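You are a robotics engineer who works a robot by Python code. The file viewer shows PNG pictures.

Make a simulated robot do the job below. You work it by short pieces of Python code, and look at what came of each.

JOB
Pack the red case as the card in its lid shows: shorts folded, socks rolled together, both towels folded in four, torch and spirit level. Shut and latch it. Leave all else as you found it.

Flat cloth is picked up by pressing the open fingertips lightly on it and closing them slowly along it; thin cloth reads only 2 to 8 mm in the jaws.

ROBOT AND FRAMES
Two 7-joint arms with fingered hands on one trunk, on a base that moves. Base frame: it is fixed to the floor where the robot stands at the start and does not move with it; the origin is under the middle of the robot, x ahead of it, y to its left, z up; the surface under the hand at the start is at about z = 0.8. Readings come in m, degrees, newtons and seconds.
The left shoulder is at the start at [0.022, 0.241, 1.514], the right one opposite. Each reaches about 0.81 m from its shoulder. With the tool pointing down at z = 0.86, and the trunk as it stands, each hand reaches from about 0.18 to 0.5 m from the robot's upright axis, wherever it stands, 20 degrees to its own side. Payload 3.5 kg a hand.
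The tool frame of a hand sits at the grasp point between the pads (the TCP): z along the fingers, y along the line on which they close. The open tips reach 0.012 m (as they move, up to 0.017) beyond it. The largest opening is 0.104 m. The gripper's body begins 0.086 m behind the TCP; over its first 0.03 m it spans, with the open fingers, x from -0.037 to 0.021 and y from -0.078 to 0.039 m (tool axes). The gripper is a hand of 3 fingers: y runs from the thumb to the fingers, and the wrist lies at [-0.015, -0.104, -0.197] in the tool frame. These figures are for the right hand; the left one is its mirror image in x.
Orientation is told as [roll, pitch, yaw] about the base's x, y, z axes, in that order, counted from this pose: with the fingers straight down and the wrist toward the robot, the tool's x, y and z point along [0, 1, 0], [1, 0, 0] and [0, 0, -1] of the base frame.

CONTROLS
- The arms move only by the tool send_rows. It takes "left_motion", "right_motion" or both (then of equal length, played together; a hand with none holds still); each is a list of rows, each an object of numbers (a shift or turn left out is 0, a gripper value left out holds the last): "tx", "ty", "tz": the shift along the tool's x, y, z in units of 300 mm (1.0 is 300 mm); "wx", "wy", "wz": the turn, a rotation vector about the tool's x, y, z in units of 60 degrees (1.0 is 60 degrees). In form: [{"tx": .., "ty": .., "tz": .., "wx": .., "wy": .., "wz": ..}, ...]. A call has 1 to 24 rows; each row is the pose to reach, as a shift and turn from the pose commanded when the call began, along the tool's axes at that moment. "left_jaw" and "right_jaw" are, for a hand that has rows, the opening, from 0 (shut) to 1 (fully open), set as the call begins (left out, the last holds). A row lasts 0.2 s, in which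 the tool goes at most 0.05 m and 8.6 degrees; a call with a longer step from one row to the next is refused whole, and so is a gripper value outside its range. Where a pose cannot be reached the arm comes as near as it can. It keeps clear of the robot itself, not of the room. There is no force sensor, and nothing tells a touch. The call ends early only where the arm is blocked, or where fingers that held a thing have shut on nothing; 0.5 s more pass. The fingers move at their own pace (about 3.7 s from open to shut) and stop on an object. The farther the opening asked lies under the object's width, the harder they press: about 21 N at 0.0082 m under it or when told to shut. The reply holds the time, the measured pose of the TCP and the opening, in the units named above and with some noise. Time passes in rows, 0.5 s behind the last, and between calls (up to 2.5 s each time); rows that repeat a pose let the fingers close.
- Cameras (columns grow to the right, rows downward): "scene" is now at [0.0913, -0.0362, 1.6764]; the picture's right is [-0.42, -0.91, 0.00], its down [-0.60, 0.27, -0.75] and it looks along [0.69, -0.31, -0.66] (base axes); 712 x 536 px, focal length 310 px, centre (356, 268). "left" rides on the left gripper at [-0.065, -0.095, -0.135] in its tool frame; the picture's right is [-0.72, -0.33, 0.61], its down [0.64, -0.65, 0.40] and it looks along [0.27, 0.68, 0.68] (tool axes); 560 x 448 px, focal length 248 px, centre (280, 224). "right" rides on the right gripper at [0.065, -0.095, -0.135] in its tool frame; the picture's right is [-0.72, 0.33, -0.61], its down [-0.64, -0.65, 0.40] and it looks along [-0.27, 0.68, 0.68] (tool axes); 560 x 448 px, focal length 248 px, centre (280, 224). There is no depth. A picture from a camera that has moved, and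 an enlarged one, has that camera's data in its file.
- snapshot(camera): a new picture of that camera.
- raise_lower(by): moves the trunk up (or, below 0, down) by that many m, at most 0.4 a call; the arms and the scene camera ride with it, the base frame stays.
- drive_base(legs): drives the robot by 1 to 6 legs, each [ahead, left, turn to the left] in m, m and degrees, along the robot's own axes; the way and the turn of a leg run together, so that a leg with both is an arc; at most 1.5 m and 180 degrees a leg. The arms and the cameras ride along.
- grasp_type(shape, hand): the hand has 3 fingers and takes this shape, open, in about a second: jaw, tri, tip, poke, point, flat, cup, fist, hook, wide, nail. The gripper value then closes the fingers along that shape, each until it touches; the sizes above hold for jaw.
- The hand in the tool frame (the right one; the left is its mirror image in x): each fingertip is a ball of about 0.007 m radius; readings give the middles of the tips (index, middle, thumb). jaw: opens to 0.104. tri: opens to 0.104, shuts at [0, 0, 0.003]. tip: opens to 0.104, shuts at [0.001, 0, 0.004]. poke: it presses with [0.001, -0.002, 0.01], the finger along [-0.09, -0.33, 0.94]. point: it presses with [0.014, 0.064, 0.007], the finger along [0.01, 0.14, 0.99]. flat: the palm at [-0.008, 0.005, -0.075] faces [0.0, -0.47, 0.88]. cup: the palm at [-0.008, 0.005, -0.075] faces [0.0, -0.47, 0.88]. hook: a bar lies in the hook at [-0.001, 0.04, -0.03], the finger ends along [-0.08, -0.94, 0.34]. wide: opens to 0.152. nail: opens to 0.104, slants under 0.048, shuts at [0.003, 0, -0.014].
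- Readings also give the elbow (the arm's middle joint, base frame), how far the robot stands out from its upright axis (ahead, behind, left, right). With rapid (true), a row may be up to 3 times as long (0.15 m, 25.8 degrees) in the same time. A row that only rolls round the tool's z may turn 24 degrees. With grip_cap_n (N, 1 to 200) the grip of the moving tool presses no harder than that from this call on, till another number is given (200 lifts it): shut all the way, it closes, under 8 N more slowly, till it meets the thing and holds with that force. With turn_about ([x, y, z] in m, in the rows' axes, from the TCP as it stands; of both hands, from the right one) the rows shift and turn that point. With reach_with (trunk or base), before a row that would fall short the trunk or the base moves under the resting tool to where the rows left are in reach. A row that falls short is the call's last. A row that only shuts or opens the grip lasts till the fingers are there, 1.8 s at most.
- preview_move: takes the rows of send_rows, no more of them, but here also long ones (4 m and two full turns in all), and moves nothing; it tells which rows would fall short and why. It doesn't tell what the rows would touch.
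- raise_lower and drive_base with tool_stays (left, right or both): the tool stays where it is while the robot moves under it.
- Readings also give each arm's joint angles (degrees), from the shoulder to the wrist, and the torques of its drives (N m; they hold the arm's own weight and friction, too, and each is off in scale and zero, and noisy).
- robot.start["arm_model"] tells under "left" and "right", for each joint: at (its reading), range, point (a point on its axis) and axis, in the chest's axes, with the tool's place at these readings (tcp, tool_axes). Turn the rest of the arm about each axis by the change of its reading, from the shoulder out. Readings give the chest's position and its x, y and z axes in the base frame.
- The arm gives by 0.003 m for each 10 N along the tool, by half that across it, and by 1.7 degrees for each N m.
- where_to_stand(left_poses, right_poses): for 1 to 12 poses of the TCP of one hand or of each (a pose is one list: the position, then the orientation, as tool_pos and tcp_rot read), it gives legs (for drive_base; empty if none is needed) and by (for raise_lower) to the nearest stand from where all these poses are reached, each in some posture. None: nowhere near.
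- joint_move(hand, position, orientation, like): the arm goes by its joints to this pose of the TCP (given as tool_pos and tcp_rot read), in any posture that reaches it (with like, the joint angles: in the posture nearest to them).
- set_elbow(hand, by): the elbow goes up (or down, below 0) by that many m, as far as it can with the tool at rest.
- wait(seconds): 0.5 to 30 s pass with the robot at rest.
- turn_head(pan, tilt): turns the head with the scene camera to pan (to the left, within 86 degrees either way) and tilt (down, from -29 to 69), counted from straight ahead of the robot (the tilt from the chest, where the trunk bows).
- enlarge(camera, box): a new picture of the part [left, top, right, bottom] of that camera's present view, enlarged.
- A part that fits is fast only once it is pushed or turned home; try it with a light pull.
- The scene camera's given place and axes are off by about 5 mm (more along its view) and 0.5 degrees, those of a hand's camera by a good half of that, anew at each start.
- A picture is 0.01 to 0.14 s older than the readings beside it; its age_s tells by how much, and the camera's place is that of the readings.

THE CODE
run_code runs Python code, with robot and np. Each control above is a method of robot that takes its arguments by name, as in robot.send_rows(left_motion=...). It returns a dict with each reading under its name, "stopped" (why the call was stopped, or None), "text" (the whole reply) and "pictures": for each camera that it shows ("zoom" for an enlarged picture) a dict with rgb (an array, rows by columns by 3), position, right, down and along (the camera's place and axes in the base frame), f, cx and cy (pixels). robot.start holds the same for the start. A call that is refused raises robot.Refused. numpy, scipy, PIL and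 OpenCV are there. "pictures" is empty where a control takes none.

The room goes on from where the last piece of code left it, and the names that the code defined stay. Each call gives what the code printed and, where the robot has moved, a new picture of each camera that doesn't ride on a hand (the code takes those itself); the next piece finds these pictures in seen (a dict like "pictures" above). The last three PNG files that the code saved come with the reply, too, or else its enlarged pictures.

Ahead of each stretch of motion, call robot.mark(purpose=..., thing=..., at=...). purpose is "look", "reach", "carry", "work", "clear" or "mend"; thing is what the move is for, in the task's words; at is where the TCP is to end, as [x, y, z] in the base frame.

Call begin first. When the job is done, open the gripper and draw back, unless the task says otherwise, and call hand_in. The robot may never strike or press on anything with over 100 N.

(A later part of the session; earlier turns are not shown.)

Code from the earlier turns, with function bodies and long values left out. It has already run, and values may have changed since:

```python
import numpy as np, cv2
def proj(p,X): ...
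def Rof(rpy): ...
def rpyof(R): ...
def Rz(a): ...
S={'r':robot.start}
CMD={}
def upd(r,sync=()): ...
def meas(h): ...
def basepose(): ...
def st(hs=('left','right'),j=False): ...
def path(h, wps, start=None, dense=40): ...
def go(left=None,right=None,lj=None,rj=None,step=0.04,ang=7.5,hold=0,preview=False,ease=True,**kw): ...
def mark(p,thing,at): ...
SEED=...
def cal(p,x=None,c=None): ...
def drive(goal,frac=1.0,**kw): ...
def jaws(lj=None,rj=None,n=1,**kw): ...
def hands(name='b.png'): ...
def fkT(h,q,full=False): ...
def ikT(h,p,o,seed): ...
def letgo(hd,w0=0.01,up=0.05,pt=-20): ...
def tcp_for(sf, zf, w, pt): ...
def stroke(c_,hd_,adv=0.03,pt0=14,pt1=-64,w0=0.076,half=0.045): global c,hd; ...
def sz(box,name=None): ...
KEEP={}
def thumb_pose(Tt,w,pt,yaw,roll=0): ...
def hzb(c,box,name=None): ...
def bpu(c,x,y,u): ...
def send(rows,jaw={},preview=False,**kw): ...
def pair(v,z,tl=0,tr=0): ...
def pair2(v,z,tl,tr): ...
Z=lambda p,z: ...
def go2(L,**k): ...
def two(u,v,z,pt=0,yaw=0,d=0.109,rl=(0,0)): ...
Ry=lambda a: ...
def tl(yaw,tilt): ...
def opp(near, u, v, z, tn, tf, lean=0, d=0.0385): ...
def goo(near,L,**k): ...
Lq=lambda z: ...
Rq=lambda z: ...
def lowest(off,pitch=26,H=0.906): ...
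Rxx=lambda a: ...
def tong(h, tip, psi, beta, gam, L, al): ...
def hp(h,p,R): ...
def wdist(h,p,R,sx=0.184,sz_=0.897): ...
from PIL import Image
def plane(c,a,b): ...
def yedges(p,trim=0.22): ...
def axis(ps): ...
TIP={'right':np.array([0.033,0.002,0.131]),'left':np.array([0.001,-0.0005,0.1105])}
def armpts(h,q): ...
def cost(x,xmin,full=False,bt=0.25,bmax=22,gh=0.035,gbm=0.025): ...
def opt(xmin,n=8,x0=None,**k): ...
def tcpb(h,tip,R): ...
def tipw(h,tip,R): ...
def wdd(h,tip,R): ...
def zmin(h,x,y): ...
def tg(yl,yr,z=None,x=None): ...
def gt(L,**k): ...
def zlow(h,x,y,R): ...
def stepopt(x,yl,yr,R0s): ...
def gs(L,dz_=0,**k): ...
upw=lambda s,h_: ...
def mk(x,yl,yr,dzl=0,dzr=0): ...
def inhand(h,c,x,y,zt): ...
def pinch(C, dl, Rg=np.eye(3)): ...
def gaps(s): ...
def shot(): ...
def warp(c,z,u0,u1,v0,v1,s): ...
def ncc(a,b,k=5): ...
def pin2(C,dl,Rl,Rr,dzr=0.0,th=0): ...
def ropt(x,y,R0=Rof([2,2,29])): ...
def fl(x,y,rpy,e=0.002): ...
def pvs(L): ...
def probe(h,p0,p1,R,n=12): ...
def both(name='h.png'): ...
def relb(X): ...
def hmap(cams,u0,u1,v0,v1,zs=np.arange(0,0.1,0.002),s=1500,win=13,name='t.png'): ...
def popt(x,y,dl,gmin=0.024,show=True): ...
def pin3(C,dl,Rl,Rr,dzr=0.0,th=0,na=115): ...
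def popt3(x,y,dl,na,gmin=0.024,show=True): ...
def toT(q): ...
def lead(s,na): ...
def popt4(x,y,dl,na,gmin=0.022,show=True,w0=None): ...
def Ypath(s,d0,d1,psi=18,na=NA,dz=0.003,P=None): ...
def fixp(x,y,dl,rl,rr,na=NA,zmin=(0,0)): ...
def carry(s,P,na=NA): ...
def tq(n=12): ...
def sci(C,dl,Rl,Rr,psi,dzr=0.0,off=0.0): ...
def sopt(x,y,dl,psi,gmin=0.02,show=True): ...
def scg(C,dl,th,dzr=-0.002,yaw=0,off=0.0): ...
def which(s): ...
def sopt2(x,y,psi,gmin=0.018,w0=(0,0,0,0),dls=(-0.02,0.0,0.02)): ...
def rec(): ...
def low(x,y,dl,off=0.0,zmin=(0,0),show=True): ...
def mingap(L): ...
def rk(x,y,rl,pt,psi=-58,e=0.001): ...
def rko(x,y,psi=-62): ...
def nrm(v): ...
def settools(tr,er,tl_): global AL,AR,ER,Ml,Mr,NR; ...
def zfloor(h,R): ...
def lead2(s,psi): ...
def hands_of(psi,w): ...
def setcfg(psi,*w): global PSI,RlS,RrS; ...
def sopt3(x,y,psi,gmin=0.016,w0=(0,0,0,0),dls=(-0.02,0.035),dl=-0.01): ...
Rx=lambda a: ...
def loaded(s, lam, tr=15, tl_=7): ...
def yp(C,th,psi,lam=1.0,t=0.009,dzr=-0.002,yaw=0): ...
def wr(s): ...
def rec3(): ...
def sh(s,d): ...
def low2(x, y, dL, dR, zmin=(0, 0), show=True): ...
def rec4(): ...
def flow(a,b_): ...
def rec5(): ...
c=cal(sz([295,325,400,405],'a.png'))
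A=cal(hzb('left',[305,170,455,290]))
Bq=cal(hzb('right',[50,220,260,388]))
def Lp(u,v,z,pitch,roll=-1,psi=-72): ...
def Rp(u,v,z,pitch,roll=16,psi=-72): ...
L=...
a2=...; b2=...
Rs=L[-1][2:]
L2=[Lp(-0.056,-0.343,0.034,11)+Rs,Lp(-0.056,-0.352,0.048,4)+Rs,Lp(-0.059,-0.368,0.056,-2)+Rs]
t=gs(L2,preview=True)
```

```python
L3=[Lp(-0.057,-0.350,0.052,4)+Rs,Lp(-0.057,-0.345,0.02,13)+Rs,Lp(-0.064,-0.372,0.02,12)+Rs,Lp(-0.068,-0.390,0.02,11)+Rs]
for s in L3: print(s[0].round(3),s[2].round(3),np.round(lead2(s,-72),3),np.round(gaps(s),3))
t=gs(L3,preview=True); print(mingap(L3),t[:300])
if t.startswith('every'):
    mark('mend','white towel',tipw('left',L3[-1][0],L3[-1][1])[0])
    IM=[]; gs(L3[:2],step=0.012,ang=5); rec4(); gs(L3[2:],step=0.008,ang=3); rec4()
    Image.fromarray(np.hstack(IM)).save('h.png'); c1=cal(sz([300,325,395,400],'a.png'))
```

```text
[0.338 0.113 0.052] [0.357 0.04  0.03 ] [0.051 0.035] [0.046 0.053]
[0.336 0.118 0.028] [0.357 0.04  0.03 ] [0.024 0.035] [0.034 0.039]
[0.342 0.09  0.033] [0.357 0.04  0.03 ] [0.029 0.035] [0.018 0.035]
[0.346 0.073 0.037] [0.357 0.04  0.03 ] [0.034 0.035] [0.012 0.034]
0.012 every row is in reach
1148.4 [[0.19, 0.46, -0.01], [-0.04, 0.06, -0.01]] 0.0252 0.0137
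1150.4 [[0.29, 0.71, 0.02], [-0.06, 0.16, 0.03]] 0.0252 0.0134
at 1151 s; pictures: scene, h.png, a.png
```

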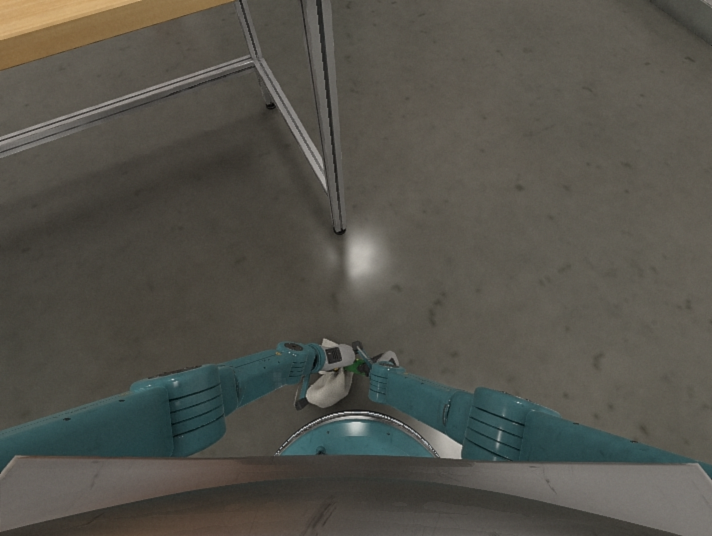

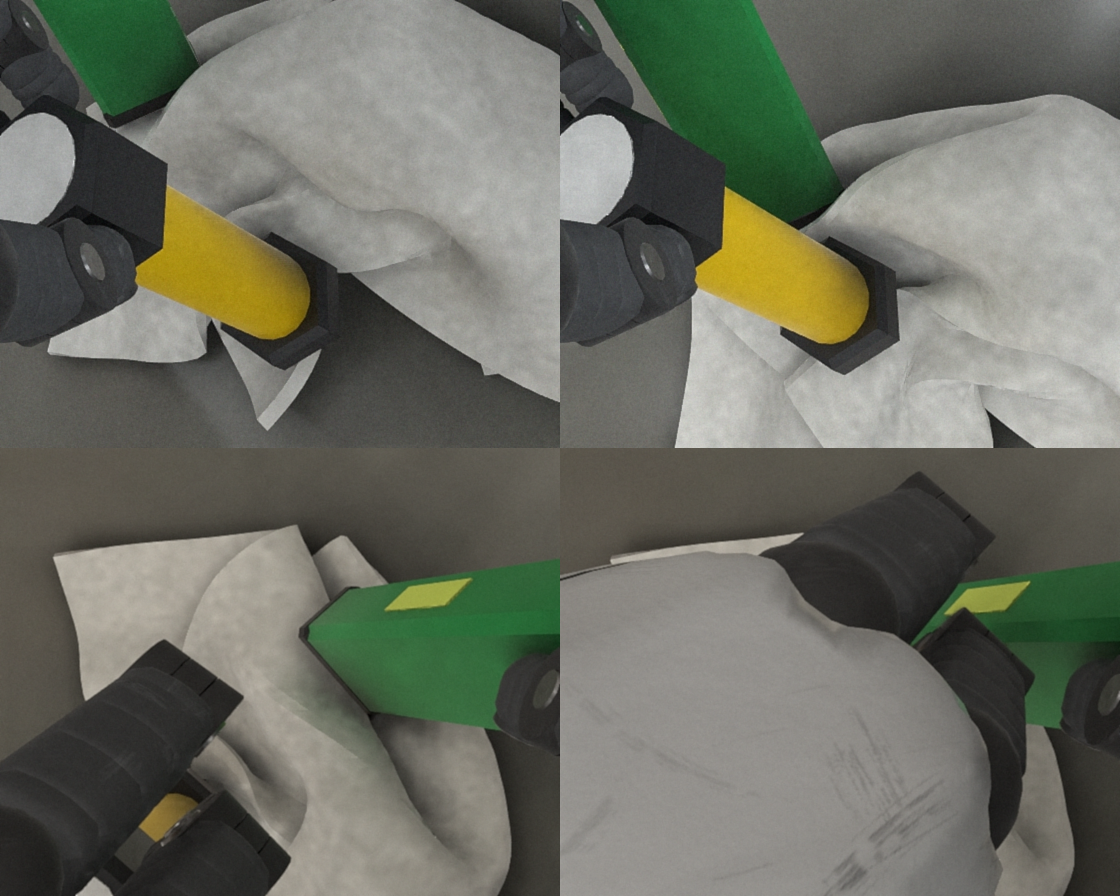

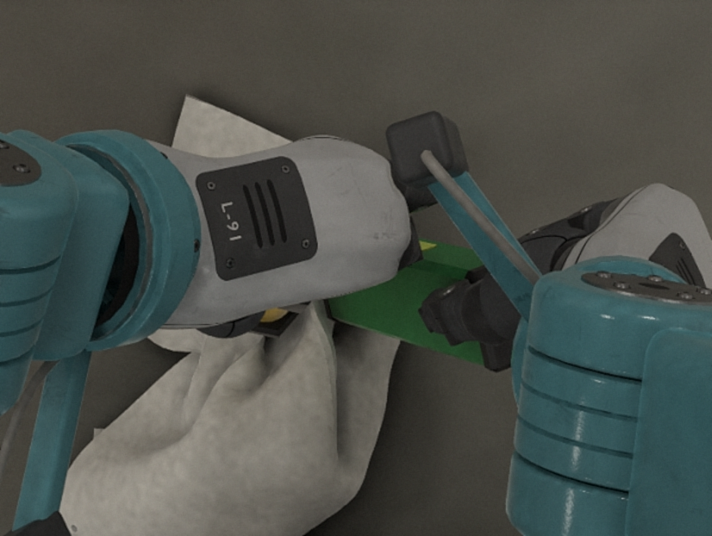

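```python
from PIL import Image
p=robot.start['pictures']['scene']['rgb']
Image.fromarray(p).resize((1424,1072),Image.LANCZOS).save('a.png')
r=robot.snapshot(camera='scene')
Image.fromarray(r['pictures']['scene']['rgb']).resize((1424,1072),Image.LANCZOS).save('b.png')
print(r['text'])
print(list(KEEP.keys()))
```

```text
taken
['tools_a', 'latchL_a', 'latchR_a', 'card', 'right_a', 'teal_a']
at 1151 s; pictures: a.png, b.png
```

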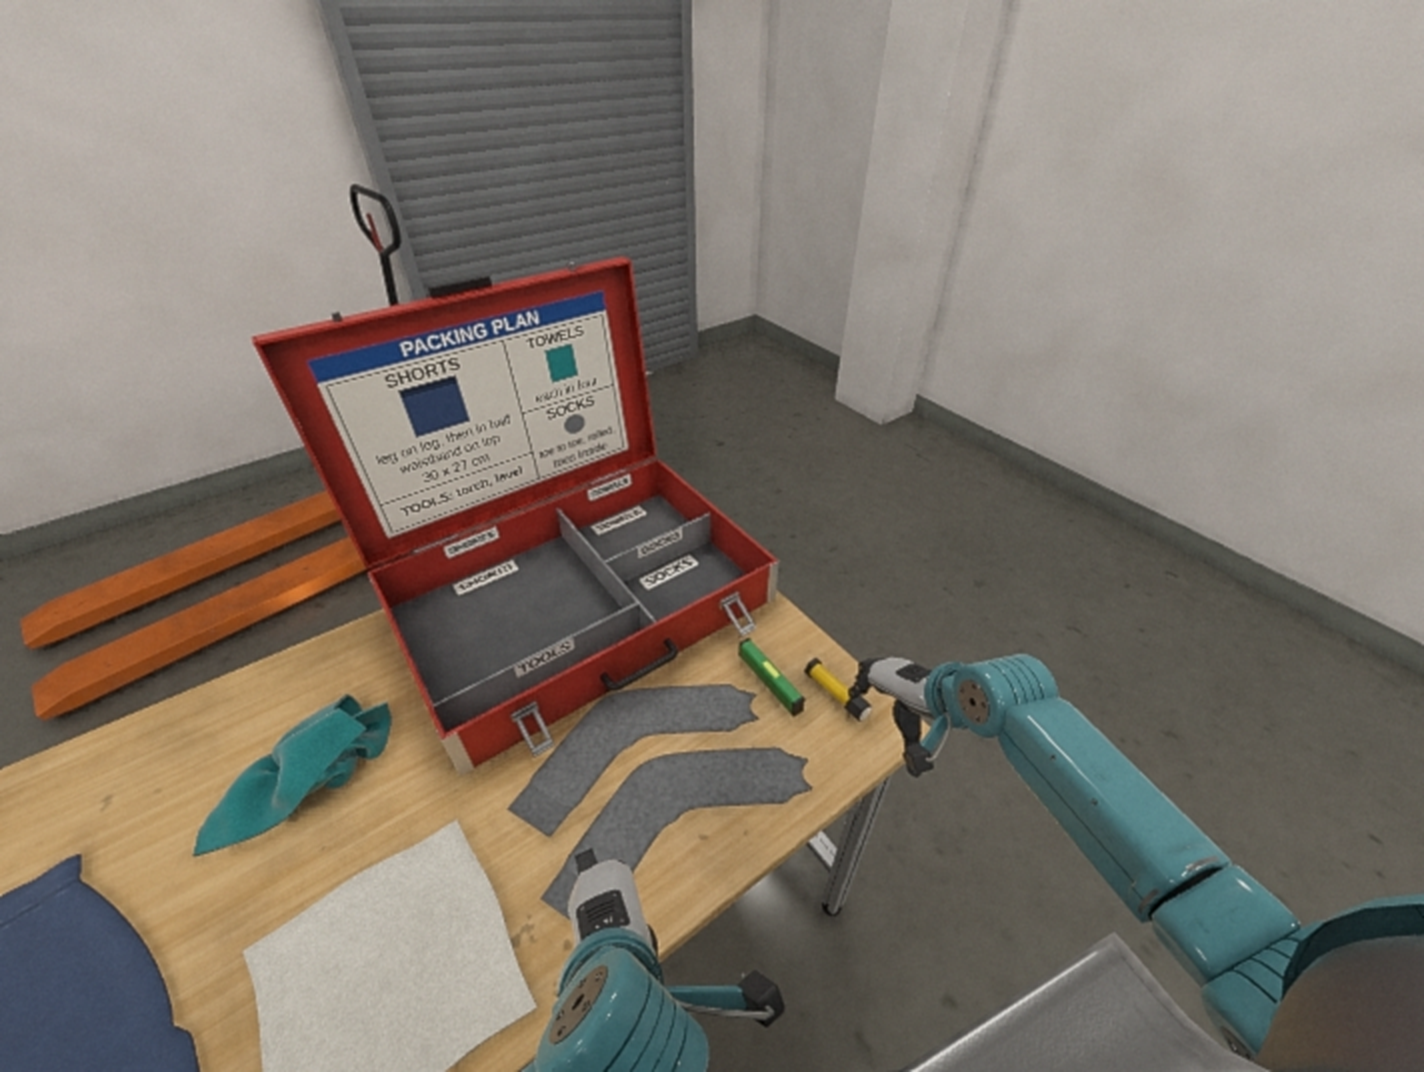

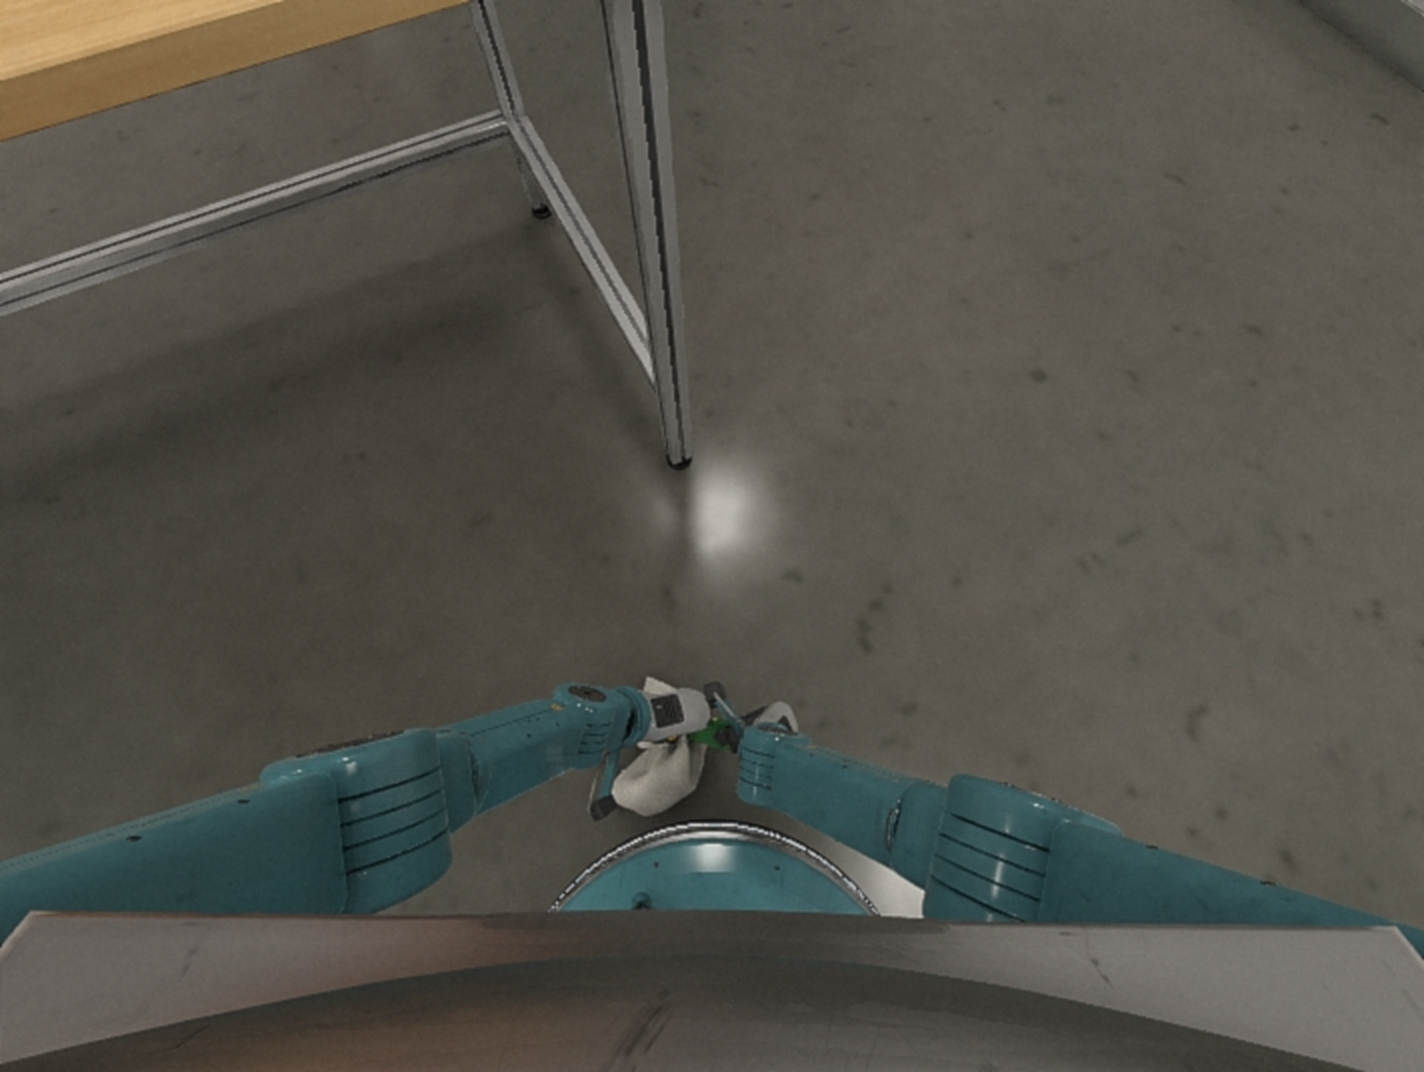

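```python
import inspect
hands('h.png')
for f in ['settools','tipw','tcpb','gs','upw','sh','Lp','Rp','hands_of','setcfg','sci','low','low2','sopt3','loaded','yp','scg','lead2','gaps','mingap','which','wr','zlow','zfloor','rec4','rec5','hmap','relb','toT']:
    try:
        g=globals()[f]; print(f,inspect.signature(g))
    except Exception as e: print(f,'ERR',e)
print(S['r']['text'])
```

```text
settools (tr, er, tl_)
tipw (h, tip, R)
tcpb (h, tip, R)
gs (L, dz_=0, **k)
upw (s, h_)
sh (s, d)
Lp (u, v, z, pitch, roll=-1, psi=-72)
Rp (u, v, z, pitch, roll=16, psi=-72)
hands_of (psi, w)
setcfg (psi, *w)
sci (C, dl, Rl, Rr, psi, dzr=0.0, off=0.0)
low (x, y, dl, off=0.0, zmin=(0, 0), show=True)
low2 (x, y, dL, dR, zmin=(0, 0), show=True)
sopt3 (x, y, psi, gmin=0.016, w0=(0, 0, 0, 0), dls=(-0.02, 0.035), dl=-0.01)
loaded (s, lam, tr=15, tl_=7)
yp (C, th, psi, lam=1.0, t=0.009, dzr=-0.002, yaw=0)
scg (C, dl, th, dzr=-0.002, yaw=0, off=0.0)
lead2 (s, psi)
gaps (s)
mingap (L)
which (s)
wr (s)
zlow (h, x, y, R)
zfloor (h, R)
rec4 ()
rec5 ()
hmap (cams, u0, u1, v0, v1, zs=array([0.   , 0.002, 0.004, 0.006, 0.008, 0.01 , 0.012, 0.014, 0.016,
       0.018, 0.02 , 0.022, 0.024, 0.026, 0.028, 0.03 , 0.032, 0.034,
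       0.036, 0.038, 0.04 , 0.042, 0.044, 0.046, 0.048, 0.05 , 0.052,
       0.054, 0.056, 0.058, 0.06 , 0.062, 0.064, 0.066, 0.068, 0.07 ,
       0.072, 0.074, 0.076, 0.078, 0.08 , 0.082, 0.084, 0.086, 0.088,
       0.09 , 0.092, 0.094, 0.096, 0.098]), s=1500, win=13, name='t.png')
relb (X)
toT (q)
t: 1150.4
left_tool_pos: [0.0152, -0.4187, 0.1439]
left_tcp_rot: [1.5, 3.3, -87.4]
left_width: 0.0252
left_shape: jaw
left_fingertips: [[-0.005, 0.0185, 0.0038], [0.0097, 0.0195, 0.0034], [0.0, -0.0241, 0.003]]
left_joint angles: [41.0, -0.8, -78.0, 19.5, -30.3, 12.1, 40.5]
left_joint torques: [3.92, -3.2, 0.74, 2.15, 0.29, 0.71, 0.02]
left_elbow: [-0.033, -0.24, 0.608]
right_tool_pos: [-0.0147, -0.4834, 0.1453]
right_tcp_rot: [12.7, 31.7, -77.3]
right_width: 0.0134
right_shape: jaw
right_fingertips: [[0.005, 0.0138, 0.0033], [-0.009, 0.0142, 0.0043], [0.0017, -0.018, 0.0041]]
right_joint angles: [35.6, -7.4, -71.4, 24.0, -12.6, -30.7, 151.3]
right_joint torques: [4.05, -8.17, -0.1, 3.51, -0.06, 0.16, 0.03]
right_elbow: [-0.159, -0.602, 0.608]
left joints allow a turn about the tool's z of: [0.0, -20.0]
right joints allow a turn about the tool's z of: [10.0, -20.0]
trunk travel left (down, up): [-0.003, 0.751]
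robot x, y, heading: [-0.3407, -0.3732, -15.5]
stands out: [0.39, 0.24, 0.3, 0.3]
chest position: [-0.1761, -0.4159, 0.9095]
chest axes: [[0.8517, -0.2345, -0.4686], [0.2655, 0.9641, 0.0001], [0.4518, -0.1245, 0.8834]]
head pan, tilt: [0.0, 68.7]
at 1151 s; pictures: h.png
```

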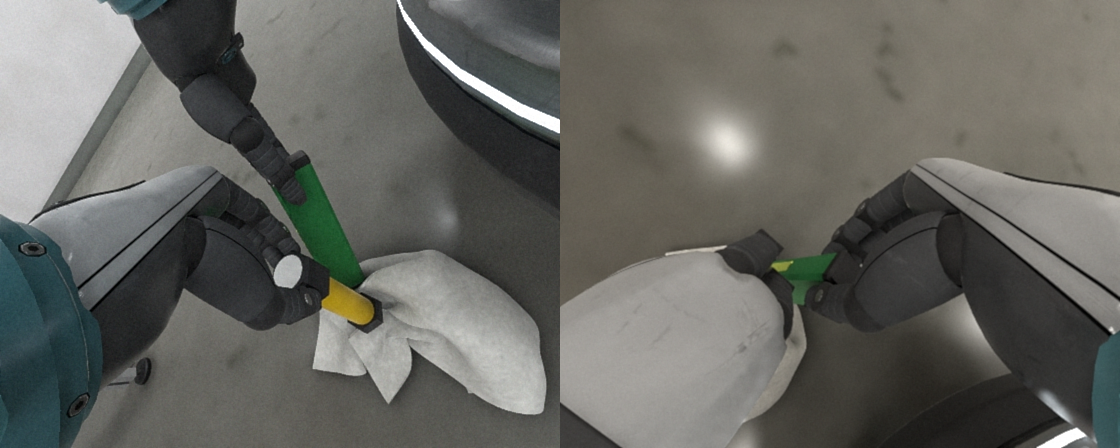

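```python
hzb('left',[290,220,560,436],'h.png')
print(L3[-1])
import types
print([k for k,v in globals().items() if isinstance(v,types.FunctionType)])
```

```text
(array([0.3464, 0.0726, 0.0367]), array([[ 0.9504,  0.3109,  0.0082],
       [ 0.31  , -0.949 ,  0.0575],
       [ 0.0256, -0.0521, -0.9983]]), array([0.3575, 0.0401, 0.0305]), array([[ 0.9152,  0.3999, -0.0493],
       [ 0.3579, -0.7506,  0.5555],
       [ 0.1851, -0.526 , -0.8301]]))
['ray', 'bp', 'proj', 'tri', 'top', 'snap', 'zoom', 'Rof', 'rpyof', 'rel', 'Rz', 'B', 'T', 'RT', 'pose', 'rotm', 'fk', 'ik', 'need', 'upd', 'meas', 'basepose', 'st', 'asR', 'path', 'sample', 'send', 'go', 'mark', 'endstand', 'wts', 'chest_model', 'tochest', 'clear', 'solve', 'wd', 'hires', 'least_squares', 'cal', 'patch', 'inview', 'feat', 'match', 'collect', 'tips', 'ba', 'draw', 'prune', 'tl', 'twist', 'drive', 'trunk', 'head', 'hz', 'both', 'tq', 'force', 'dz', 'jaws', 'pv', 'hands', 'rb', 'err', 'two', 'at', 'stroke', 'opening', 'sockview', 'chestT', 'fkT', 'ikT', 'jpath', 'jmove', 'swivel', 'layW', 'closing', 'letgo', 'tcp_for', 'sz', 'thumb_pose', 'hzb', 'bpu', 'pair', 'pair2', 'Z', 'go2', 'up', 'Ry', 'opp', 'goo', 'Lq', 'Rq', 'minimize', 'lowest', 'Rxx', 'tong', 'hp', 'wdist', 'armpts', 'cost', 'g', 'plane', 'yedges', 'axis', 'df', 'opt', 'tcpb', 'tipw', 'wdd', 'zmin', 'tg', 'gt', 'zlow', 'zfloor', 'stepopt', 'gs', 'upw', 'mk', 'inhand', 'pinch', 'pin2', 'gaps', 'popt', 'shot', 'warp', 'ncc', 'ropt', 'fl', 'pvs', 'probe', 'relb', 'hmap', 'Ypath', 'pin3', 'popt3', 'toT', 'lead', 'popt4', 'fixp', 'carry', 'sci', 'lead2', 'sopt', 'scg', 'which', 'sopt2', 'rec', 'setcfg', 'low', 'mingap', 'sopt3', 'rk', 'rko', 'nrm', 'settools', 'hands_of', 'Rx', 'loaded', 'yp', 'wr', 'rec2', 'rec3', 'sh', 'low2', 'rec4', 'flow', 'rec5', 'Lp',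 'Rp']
at 1151 s; pictures: h.png
```

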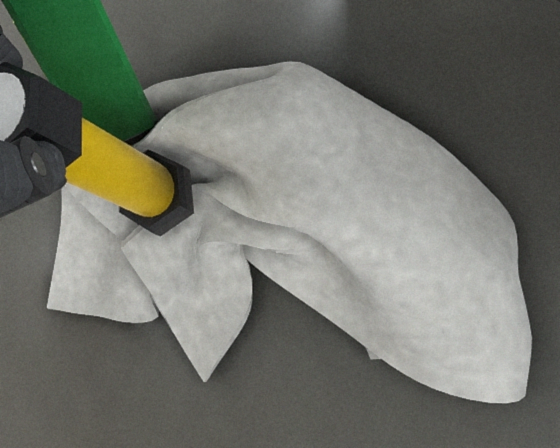

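```python
b=basepose(); print(b)
q0=np.array(S['r']['left_joint angles'])
for yaw in (0,15,30):
    Rt=Rof([0,0,yaw])@Ml.T
    tipT=np.array([0.42,0.0,0.802+0.05]); p=tipT-Rt@TIP['left']
    for seed in [q0]+SEED['left']:
        q,e=ikT('left',p,Rt,np.array(seed,float))
        print(yaw,p,np.round(q),round(e,4),fkT('left',q,True)[2][3])
```

```text
[ -0.4093  -0.2964 -27.2   ]
0 [ 0.4216 -0.0001  0.9614] [ 22. 131.  -5.  67. 123. -52.   9.] 0.0003 [0.0151 0.0171 1.0924]
0 [ 0.4216 -0.0001  0.9614] [ 13. 112.  35.  67.  90. -72.  15.] 0.0001 [0.0431 0.0514 1.0197]
0 [ 0.4216 -0.0001  0.9614] [ 115.   62.  -20.   67.   39. -102.    1.] 0.0002 [0.1213 0.0004 0.9195]
0 [ 0.4216 -0.0001  0.9614] [ 22. 123.   9.  67. 108. -60.  13.] 0.0001 [0.0242 0.0377 1.0623]
0 [ 0.4216 -0.0001  0.9614] [ 115.   62.  -19.   67.   38. -103.    0.] 0.0001 [ 0.1221 -0.0007  0.9191]
15 [0.4215 0.0003 0.9614] [ 20. 134.  -4.  70. 111. -55.  32.] 0.0003 [0.0176 0.0031 1.103 ]
15 [0.4215 0.0003 0.9614] [ 15. 118.  27.  70.  85. -73.  35.] 0.0002 [0.0408 0.0397 1.0417]
15 [0.4215 0.0003 0.9614] [ 113.   58.  -17.   70.   24. -107.   11.] 0.0001 [ 0.1328 -0.018   0.9134]
15 [0.4215 0.0003 0.9614] [ 20. 125.  10.  70.  97. -64.  34.] 0.0002 [0.0275 0.0264 1.0725]
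15 [0.4215 0.0003 0.9614] [ 114.   60.  -21.   70.   28. -106.   13.] 0.0001 [ 0.1283 -0.0105  0.917 ]
30 [0.4214 0.0007 0.9614] [ 14. 129.  12.  69.  92. -70.  51.] 0.0002 [0.0384 0.0051 1.0841]
30 [0.4214 0.0007 0.9614] [ 12. 125.  20.  69.  85. -75.  51.] 0.0001 [0.0452 0.0148 1.0677]
30 [0.4214 0.0007 0.9614] [ 117.   58.  -26.   69.   18. -110.   25.] 0.0001 [ 0.1356 -0.0241  0.9221]
30 [0.4214 0.0007 0.9614] [ 14. 128.  14.  69.  90. -72.  51.] 0.0001 [0.0403 0.0082 1.0794]
30 [0.4214 0.0007 0.9614] [ 116.   57.  -26.   69.   18. -110.   25.] 0.0002 [ 0.1361 -0.0249  0.9215]
at 1151 s; pictures: none, as the robot has not moved
```

```python
def LT(tip,rpy):
    R=Rof(rpy)@Ml.T; return np.array(tip)-R@TIP['left'],R
p0,R0=CMD['left']
W=[(p0+[0.005,0.03,0.06],R0),LT([0.05,-0.22,0.24],[0,-5,-65]),LT([0.2,-0.08,0.5],[0,-20,-25]),LT([0.245,-0.02,0.75],[0,-20,0]),LT([0.26,0,0.87],[0,-12,10]),LT([0.42,0,0.86],[0,0,15])]
for w in W:
    q,e=ikT('left',w[0],w[1],q0); print(w[0],np.round(q),round(e,4)); 
r=go(left=W,preview=True)
```

```text
[-0.0648 -0.3825  0.2038] [  53.   22. -108.   66.  -24.  -12.   62.] 0.0002
[ 0.0465 -0.2128  0.3491] [ -9.  50. -22. 102. -31.   3.  53.] 0.0002
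[ 0.1674 -0.0649  0.6033] [-58.  42.  47. 133. -41.  -7. 100.] 0.0001
[ 0.2091 -0.0201  0.8533] [ 95. 144. -62. 141.  63. -34.  56.] 0.0143
[ 0.2391 -0.0038  0.9773] [ 75. 144. -29. 121.  95. -53.  47.] 0.0001
[0.4215 0.0003 0.9694] [ 20. 134.  -3.  68. 112. -56.  31.] 0.0001
at 1151 s; pictures: scene
```

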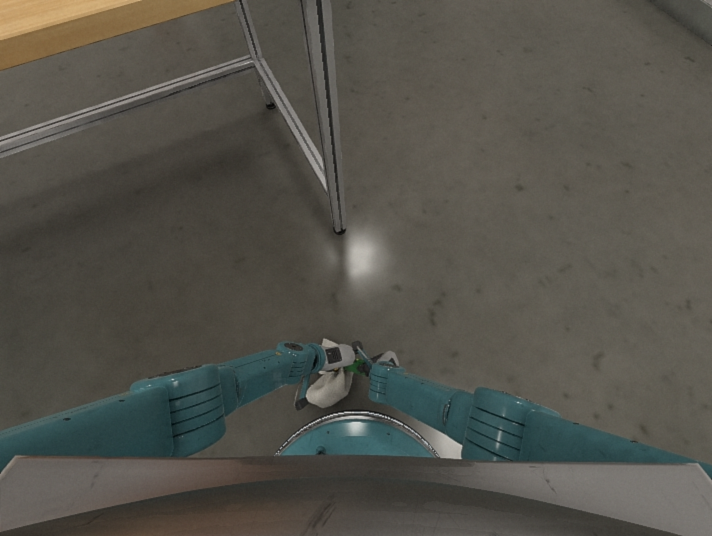

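```python
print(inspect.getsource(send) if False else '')
print(r if not isinstance(r,dict) else r.get('text'))
W=[(p0+[0.005,0.03,0.06],R0),LT([0.05,-0.2,0.24],[0,-5,-65]),LT([0.2,0.0,0.48],[0,-15,-15]),LT([0.25,0.14,0.72],[0,-15,20]),LT([0.265,0.14,0.87],[0,-10,25]),LT([0.42,0.03,0.86],[0,0,20])]
q=q0
for p,R in path('left',W,dense=4):
    q,e=ikT('left',p,R,q); print(p,np.round(q),round(e,4),fkT('left',q,True)[2][3])
```

```text
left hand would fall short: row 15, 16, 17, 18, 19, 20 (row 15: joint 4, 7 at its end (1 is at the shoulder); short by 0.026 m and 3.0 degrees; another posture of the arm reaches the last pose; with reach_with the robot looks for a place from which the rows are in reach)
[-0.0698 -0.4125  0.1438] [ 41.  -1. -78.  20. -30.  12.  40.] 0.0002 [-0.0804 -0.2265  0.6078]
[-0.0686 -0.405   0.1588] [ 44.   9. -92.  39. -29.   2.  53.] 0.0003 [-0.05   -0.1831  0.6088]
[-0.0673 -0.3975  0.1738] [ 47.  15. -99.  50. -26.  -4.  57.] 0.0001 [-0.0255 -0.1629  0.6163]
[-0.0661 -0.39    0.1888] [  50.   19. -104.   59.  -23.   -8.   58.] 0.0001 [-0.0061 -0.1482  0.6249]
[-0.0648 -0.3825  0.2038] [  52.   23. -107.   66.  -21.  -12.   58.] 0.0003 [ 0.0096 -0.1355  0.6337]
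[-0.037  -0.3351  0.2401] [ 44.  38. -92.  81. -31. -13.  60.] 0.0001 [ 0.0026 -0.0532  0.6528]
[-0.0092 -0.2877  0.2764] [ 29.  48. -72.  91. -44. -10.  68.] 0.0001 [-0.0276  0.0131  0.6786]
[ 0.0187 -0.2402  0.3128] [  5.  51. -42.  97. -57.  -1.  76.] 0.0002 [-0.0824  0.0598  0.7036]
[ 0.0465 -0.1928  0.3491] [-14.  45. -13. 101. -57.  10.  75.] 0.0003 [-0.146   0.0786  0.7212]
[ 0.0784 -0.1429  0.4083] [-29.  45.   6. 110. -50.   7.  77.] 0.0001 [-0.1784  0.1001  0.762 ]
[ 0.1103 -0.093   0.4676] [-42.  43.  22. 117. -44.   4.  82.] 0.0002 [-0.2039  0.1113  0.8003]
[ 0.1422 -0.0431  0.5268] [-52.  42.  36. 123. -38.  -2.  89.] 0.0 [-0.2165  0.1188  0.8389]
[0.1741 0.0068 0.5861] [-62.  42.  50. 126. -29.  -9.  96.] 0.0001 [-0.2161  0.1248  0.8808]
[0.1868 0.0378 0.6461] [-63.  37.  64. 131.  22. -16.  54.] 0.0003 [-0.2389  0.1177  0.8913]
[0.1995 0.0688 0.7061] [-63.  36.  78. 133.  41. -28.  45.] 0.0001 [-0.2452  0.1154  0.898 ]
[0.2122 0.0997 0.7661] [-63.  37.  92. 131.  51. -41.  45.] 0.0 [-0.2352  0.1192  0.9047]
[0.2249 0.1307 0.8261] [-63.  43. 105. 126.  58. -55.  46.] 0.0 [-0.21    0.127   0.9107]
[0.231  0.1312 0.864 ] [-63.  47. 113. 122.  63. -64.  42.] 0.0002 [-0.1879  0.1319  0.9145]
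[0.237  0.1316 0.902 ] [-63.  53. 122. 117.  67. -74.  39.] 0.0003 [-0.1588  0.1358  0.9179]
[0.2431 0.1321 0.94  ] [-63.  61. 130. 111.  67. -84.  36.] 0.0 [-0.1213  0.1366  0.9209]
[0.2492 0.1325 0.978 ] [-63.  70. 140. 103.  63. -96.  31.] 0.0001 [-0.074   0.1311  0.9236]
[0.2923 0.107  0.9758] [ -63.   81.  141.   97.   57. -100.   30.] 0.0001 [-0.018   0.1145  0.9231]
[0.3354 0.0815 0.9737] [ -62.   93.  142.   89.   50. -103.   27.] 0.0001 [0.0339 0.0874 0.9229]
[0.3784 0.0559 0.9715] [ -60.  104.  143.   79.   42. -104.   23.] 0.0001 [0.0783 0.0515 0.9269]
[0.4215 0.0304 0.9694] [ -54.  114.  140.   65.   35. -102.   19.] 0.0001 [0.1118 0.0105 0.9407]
at 1151 s; pictures: none, as the robot has not moved
```

```python
print(go(left=W,preview=True))
def chk(h,qa,qb,n=12):
    for s in np.linspace(0,1,n):
        p,R,pts=fkT(h,np.array(qa)+(np.array(qb)-qa)*s,True); print(round(s,2),'tip',p+R@TIP[h],'tcp',p,np.round(rpyof(R)),'elb',pts[3])
pa,Ra=LT([0.3,0.08,0.9],[0,-20,20])
for seed in ([113,58,-17,70,24,-107,11],[15,118,27,70,85,-73,35],[60,80,-50,90,60,-60,30]):
    q1,e=ikT('left',pa,Ra,np.array(seed,float)); print(np.round(q1),e); chk('left',[52,23,-107,66,-21,-12,58],q1)
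```

```text
every row is in reach
[  42.   78.   55.  114.   42. -112.   23.] 0.00024323500365364196
0.0 tip [-0.0649 -0.35    0.0936] tcp [-0.0663 -0.3742  0.2002] [  1.   4. -98.] elb [ 0.0085 -0.1331  0.6334]
0.09 tip [ 0.0463 -0.3602  0.1218] tcp [ 0.0412 -0.3845  0.2283] [  7.   3. -79.] elb [ 0.0185 -0.1114  0.6425]
0.18 tip [ 0.158  -0.3368  0.1639] tcp [ 0.1506 -0.3639  0.2697] [ 13.   2. -61.] elb [ 0.0281 -0.0886  0.6544]
0.27 tip [ 0.257  -0.2884  0.2203] tcp [ 0.2496 -0.3185  0.3252] [ 17.  -1. -44.] elb [ 0.0369 -0.065   0.6692]
0.36 tip [ 0.3359 -0.2257  0.2898] tcp [ 0.33   -0.2572  0.3944] [ 19.  -4. -29.] elb [ 0.0442 -0.0411  0.6869]
0.45 tip [ 0.3917 -0.1586  0.3705] tcp [ 0.3875 -0.189   0.4755] [ 19.  -7. -16.] elb [ 0.0494 -0.0172  0.7075]
0.55 tip [ 0.4246 -0.0946  0.4597] tcp [ 0.4207 -0.1218  0.5656] [ 17. -10.  -4.] elb [0.0523 0.0058 0.7308]
0.64 tip [ 0.4359 -0.0386  0.5544] tcp [ 0.43   -0.0611  0.6613] [ 14. -13.   5.] elb [0.0524 0.0275 0.7562]
0.73 tip [0.427  0.007  0.6506] tcp [ 0.4166 -0.0107  0.758 ] [ 10. -16.  12.] elb [0.0499 0.0472 0.7833]
0.82 tip [0.3997 0.0414 0.7437] tcp [0.3827 0.0275 0.8509] [  7. -20.  17.] elb [0.0446 0.0645 0.8114]
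0.91 tip [0.3563 0.0652 0.8286] tcp [0.3312 0.0532 0.9344] [  4. -23.  19.] elb [0.0371 0.079  0.8399]
1.0 tip [0.3002 0.08   0.9001] tcp [0.2665 0.0676 1.0034] [  2. -28.  20.] elb [0.0275 0.0904 0.868 ]
[  42.   78.   55.  114.   42. -112.   23.] 0.0002159427739219408
0.0 tip [-0.0649 -0.35    0.0936] tcp [-0.0663 -0.3742  0.2002] [  1.   4. -98.] elb [ 0.0085 -0.1331  0.6334]
0.09 tip [ 0.0462 -0.3602  0.1218] tcp [ 0.0412 -0.3845  0.2283] [  7.   3. -79.] elb [ 0.0184 -0.1114  0.6425]
0.18 tip [ 0.1579 -0.3368  0.1639] tcp [ 0.1506 -0.3639  0.2696] [ 13.   2. -61.] elb [ 0.0281 -0.0886  0.6544]
0.27 tip [ 0.257  -0.2884  0.2203] tcp [ 0.2496 -0.3184  0.3252] [ 17.  -1. -44.] elb [ 0.0369 -0.065   0.6692]
0.36 tip [ 0.3358 -0.2257  0.2898] tcp [ 0.33   -0.2571  0.3944] [ 19.  -4. -29.] elb [ 0.0441 -0.041   0.6869]
0.45 tip [ 0.3916 -0.1585  0.3705] tcp [ 0.3875 -0.189   0.4754] [ 19.  -7. -16.] elb [ 0.0494 -0.0172  0.7075]
0.55 tip [ 0.4246 -0.0945  0.4597] tcp [ 0.4207 -0.1217  0.5656] [ 17. -10.  -4.] elb [0.0522 0.0059 0.7308]
0.64 tip [ 0.4358 -0.0385  0.5543] tcp [ 0.4299 -0.061   0.6612] [ 14. -13.   5.] elb [0.0524 0.0276 0.7562]
0.73 tip [0.427  0.007  0.6506] tcp [ 0.4165 -0.0106  0.758 ] [ 10. -16.  12.] elb [0.0498 0.0473 0.7833]
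0.82 tip [0.3997 0.0414 0.7437] tcp [0.3826 0.0275 0.8509] [  7. -20.  17.] elb [0.0446 0.0646 0.8114]
0.91 tip [0.3562 0.0652 0.8285] tcp [0.3312 0.0533 0.9343] [  4. -23.  19.] elb [0.037  0.079  0.8399]
1.0 tip [0.3002 0.08   0.9001] tcp [0.2665 0.0676 1.0034] [  2. -28.  20.] elb [0.0275 0.0905 0.868 ]
[ 75. 142. -33. 114.  81. -51.  54.] 6.097604372331898e-05
0.0 tip [-0.0649 -0.35    0.0936] tcp [-0.0663 -0.3742  0.2002] [  1.   4. -98.] elb [ 0.0085 -0.1331  0.6334]
0.09 tip [ 0.0358 -0.2843  0.1096] tcp [ 0.0383 -0.3163  0.2142] [  4.   8. -81.] elb [ 0.0346 -0.0882  0.6588]
0.18 tip [ 0.1301 -0.2164  0.1446] tcp [ 0.1365 -0.2521  0.2478] [  8.  10. -64.] elb [ 0.0532 -0.0447  0.6926]
0.27 tip [ 0.2141 -0.1491  0.198 ] tcp [ 0.2233 -0.1847  0.301 ] [ 12.   9. -48.] elb [ 0.0629 -0.0039  0.7331]
0.36 tip [ 0.2848 -0.0853  0.268 ] tcp [ 0.2945 -0.1181  0.3719] [ 14.   5. -33.] elb [0.0629 0.0326 0.7787]
0.45 tip [ 0.3397 -0.0279  0.3519] tcp [ 0.3471 -0.056   0.4574] [ 15.  -0. -21.] elb [0.0529 0.0637 0.8275]
0.55 tip [0.3771 0.0207 0.4463] tcp [ 0.3795 -0.0022  0.5533] [ 14.  -6. -10.] elb [0.033  0.0879 0.8774]
0.64 tip [0.3959 0.0581 0.5468] tcp [0.3912 0.0402 0.6546] [ 12. -11.  -1.] elb [0.0039 0.1043 0.9262]
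0.73 tip [0.3959 0.0831 0.6482] tcp [0.383  0.069  0.7559] [  9. -17.   7.] elb [-0.0334  0.112   0.972 ]
0.82 tip [0.3781 0.0946 0.7446] tcp [0.357  0.083  0.8513] [  6. -21.  12.] elb [-0.0772  0.1105  1.0129]
0.91 tip [0.3449 0.093  0.8303] tcp [0.3166 0.082  0.9354] [  4. -25.  17.] elb [-0.1254  0.0993  1.0473]
1.0 tip [0.3  0.08 0.9 ] tcp [0.2662 0.0676 1.0033] [  2. -28.  20.] elb [-0.1758  0.0787  1.074 ]
at 1151 s; pictures: scene
```

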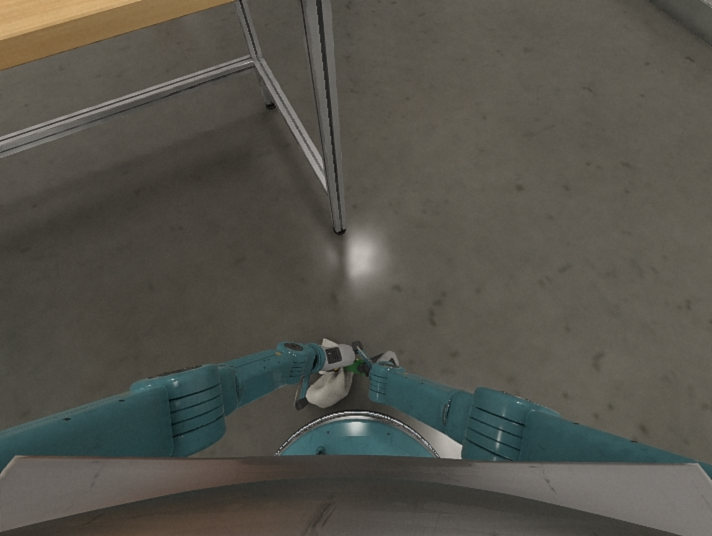

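```python
mark('mend','torch',LT([0.42,0.03,0.802],[0,0,20])[0])
r=go(left=W[:3]); st(j=True)
print(go(left=W[3:],preview=True))
```

```text
left T [0.1742 0.0055 0.5864] rpy [  2.3 -23.1 -14.9] err mm [ 0.2 -1.3  0.3] w 0.0248
   q [-64.6, 44.2, 50.6, 126.2, -41.8, -10.7, 109.8] tq [-2.75, -0.87, 4.61, 1.82, -0.16, -0.35, 0.01] elbow [-0.2074  0.1277  0.891 ]
right T [-0.1124 -0.4701  0.1454] rpy [ 12.8  31.8 -88.9] err mm [-0.2  0.2  0.6] w 0.0134
   q [35.5, -7.2, -71.3, 24.5, -12.5, -30.8, 151.2] tq [4.5, -7.26, -0.1, 3.2, -0.06, 0.06, -0.01] elbow [-0.279 -0.558  0.608]
t 1155.1 base [ -0.4093  -0.2964 -27.2   ] chest z 0.9093
every row is in reach
at 1155 s; pictures: scene
```

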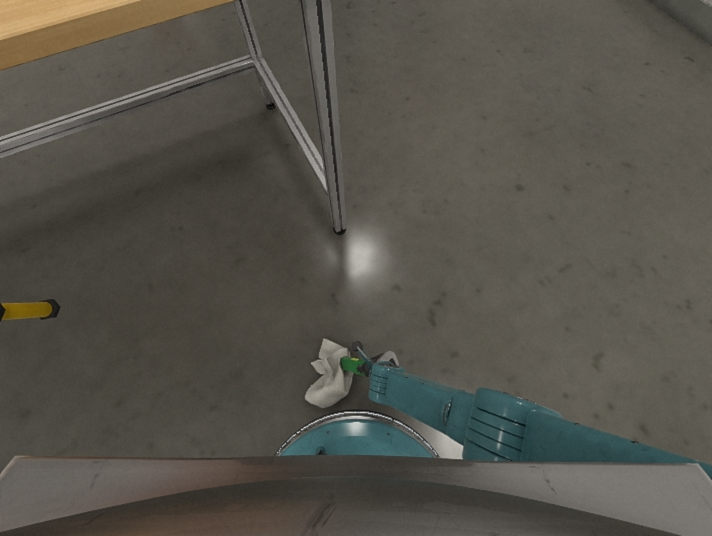

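```python
W[-1]=LT([0.42,0.03,0.825],[0,0,20])
r=go(left=W[3:5]+[LT([0.39,0.05,0.85],[0,0,20]),W[-1]]); st(['left'],j=True)
c=cal(hzb('left',[280,200,500,376],'h.png'))
p,R=meas('left'); print(proj(c,p+R@TIP['left']))
```

```text
left T [0.4211 0.0297 0.9343] rpy [ 2.6 -8.1 20.1] err mm [-0.4 -0.7 -0.1] w 0.0248
   q [-46.7, 105.2, 116.0, 72.1, 49.9, -93.9, 29.0] tq [7.54, 3.43, 4.65, 1.86, -0.29, 0.79, 0.05] elbow [0.0837 0.0439 0.94  ]
t 1159.3 base [ -0.4093  -0.2964 -27.2   ] chest z 0.9099
[223.3071 288.8189]
at 1159 s; pictures: scene, h.png
```

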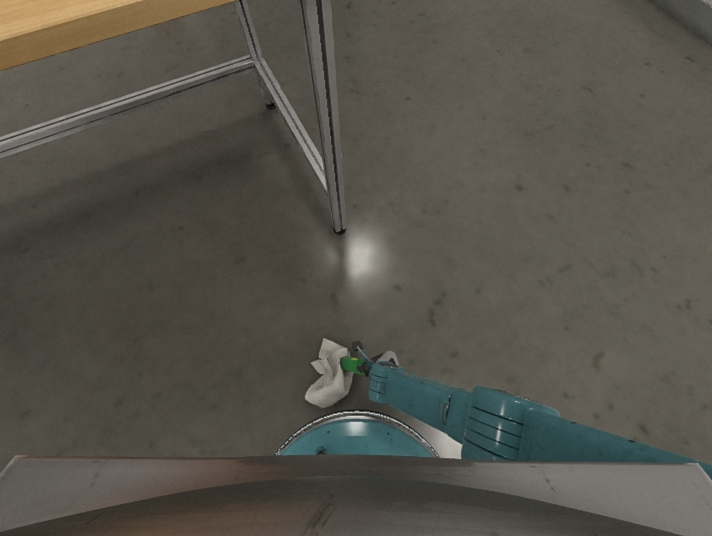

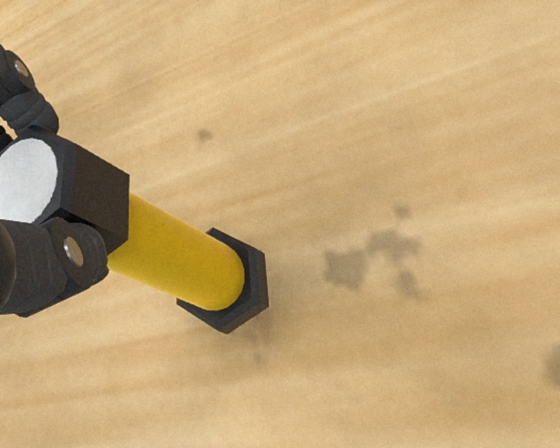

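```python
r=go(left=[LT([0.42,0.03,0.802],[0,0,20])],step=0.012); st(['left'],j=True)
jaws(lj=0.62,n=3); st(['left'])
c=cal(hzb('left',[280,200,500,376],'h.png'))
```

```text
left T [0.421  0.0283 0.915 ] rpy [ 2.5 -8.4 20. ] err mm [-0.5 -2.1  3.6] w 0.0252
   q [-49.3, 102.4, 114.5, 75.6, 51.7, -91.1, 32.0] tq [5.56, 2.98, 2.95, 0.24, 0.12, -0.17, -0.06] elbow [0.0763 0.0526 0.932 ]
t 1160.1 base [ -0.4093  -0.2964 -27.2   ] chest z 0.9101
left T [0.421  0.029  0.9122] rpy [ 2.6 -8.2 20.1] err mm [-0.5 -1.4  0.8] w 0.0981
t 1162.6 base [ -0.4093  -0.2964 -27.2   ] chest z 0.9099
at 1163 s; pictures: scene, h.png
```

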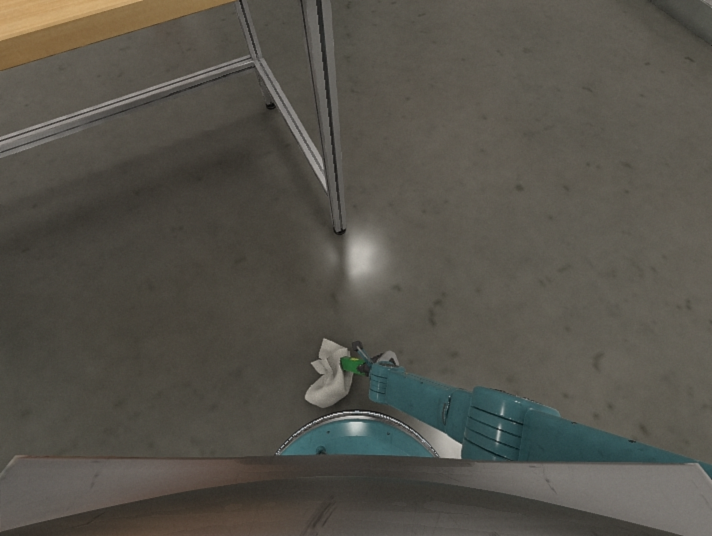

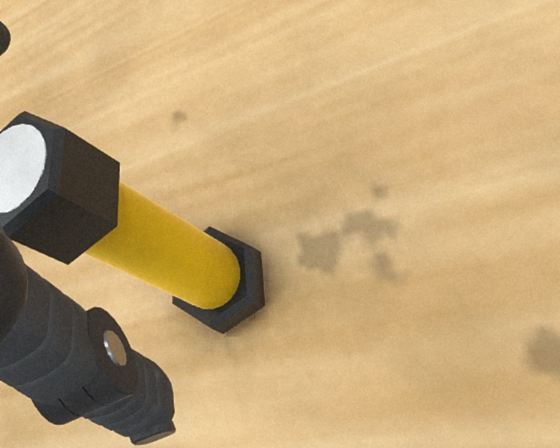

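```python
TORCH=np.array([0.42,0.03])
p,R=CMD['left']
mark('mend','white towel',W[2][0])
r=go(left=[(p+[0,0,0.04],R),(np.array([0.24,0.13,0.96]),W[4][1]),W[3],W[2]]); st(['left'],j=True)
r=robot.grasp_type(shape='flat',hand='left'); upd(r); print(r['text'])
hands('h.png')
```

```text
left T [0.1744 0.0062 0.5869] rpy [  2.5 -23.1 -14.9] err mm [ 0.3 -0.6  0.8] w 0.0981
   q [-32.8, 22.7, 53.2, 126.2, 67.2, -28.8, -17.6] tq [-3.55, 4.68, 4.67, 3.03, 0.2, 0.68, 0.08] elbow [-0.2704  0.0601  0.754 ]
t 1167.3 base [ -0.4093  -0.2964 -27.2   ] chest z 0.9099
t: 1168.2
left_tool_pos: [0.1695, 0.0414, 0.587]
left_tcp_rot: [2.5, -23.1, -3.2]
left_width: 0.0
left_shape: flat
left_fingertips: [[-0.0108, 0.0931, -0.0196], [0.0108, 0.1011, -0.015], [-0.047, 0.0532, -0.046]]
left_joint angles: [-32.7, 22.7, 53.2, 126.2, 67.2, -28.8, -17.6]
left_joint torques: [-3.97, 4.06, 4.47, 3.24, 0.28, 0.84, 0.03]
left_elbow: [-0.277, 0.004, 0.754]
right_tool_pos: [-0.0146, -0.483, 0.1454]
right_tcp_rot: [12.8, 31.8, -77.2]
right_width: 0.013
right_shape: jaw
right_fingertips: [[0.0051, 0.0134, 0.0034], [-0.0111, 0.0124, 0.0053], [0.0016, -0.0182, 0.0035]]
right_joint angles: [36.0, -7.5, -73.3, 23.4, -11.3, -30.4, 152.3]
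right_joint torques: [4.29, -6.72, -0.15, 3.35, -0.03, 0.06, -0.01]
right_elbow: [-0.157, -0.601, 0.609]
trunk travel left (down, up): [-0.003, 0.751]
robot x, y, heading: [-0.3407, -0.3732, -15.5]
stands out: [0.48, 0.24, 0.57, 0.3]
chest position: [-0.1763, -0.4158, 0.9099]
chest axes: [[0.8519, -0.2346, -0.4681], [0.2655, 0.9641, 0.0], [0.4513, -0.1243, 0.8837]]
head pan, tilt: [0.0, 68.7]
at 1168 s; pictures: scene, h.png
```

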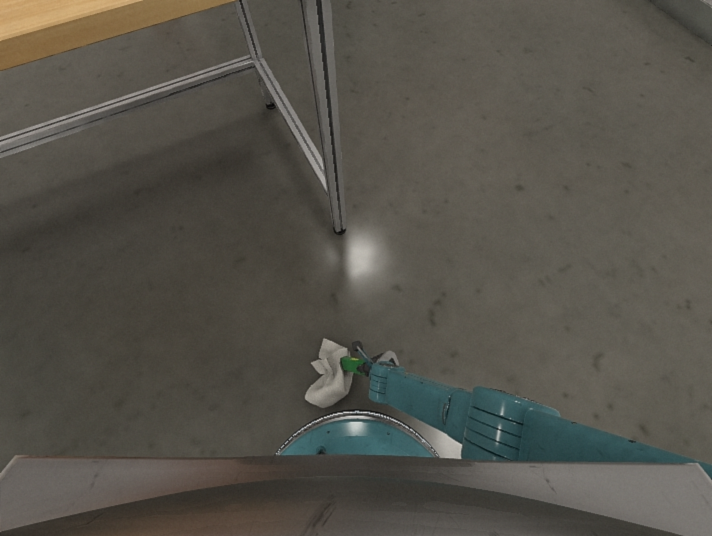

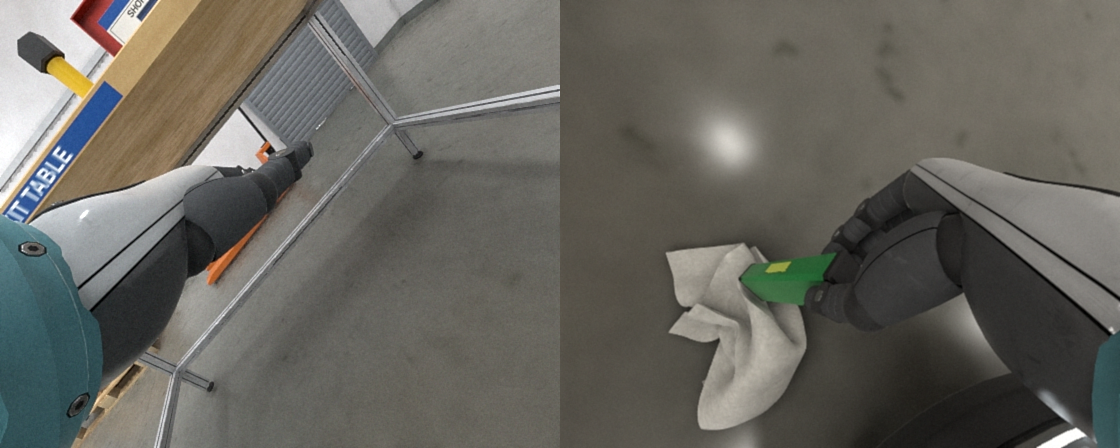

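```python
c1=cal(sz([280,325,400,415],'a.png')); c2=cal(hzb('right',[70,230,330,438],'b.png'))
H,Q=hmap([c1,c2],-0.2,0.06,-0.5,-0.24)
print(relb(np.array([-0.11,-0.375,0])))
```

```text
[0.3022 0.0669 0.    ]
at 1168 s; pictures: a.png, b.png, t.png
```

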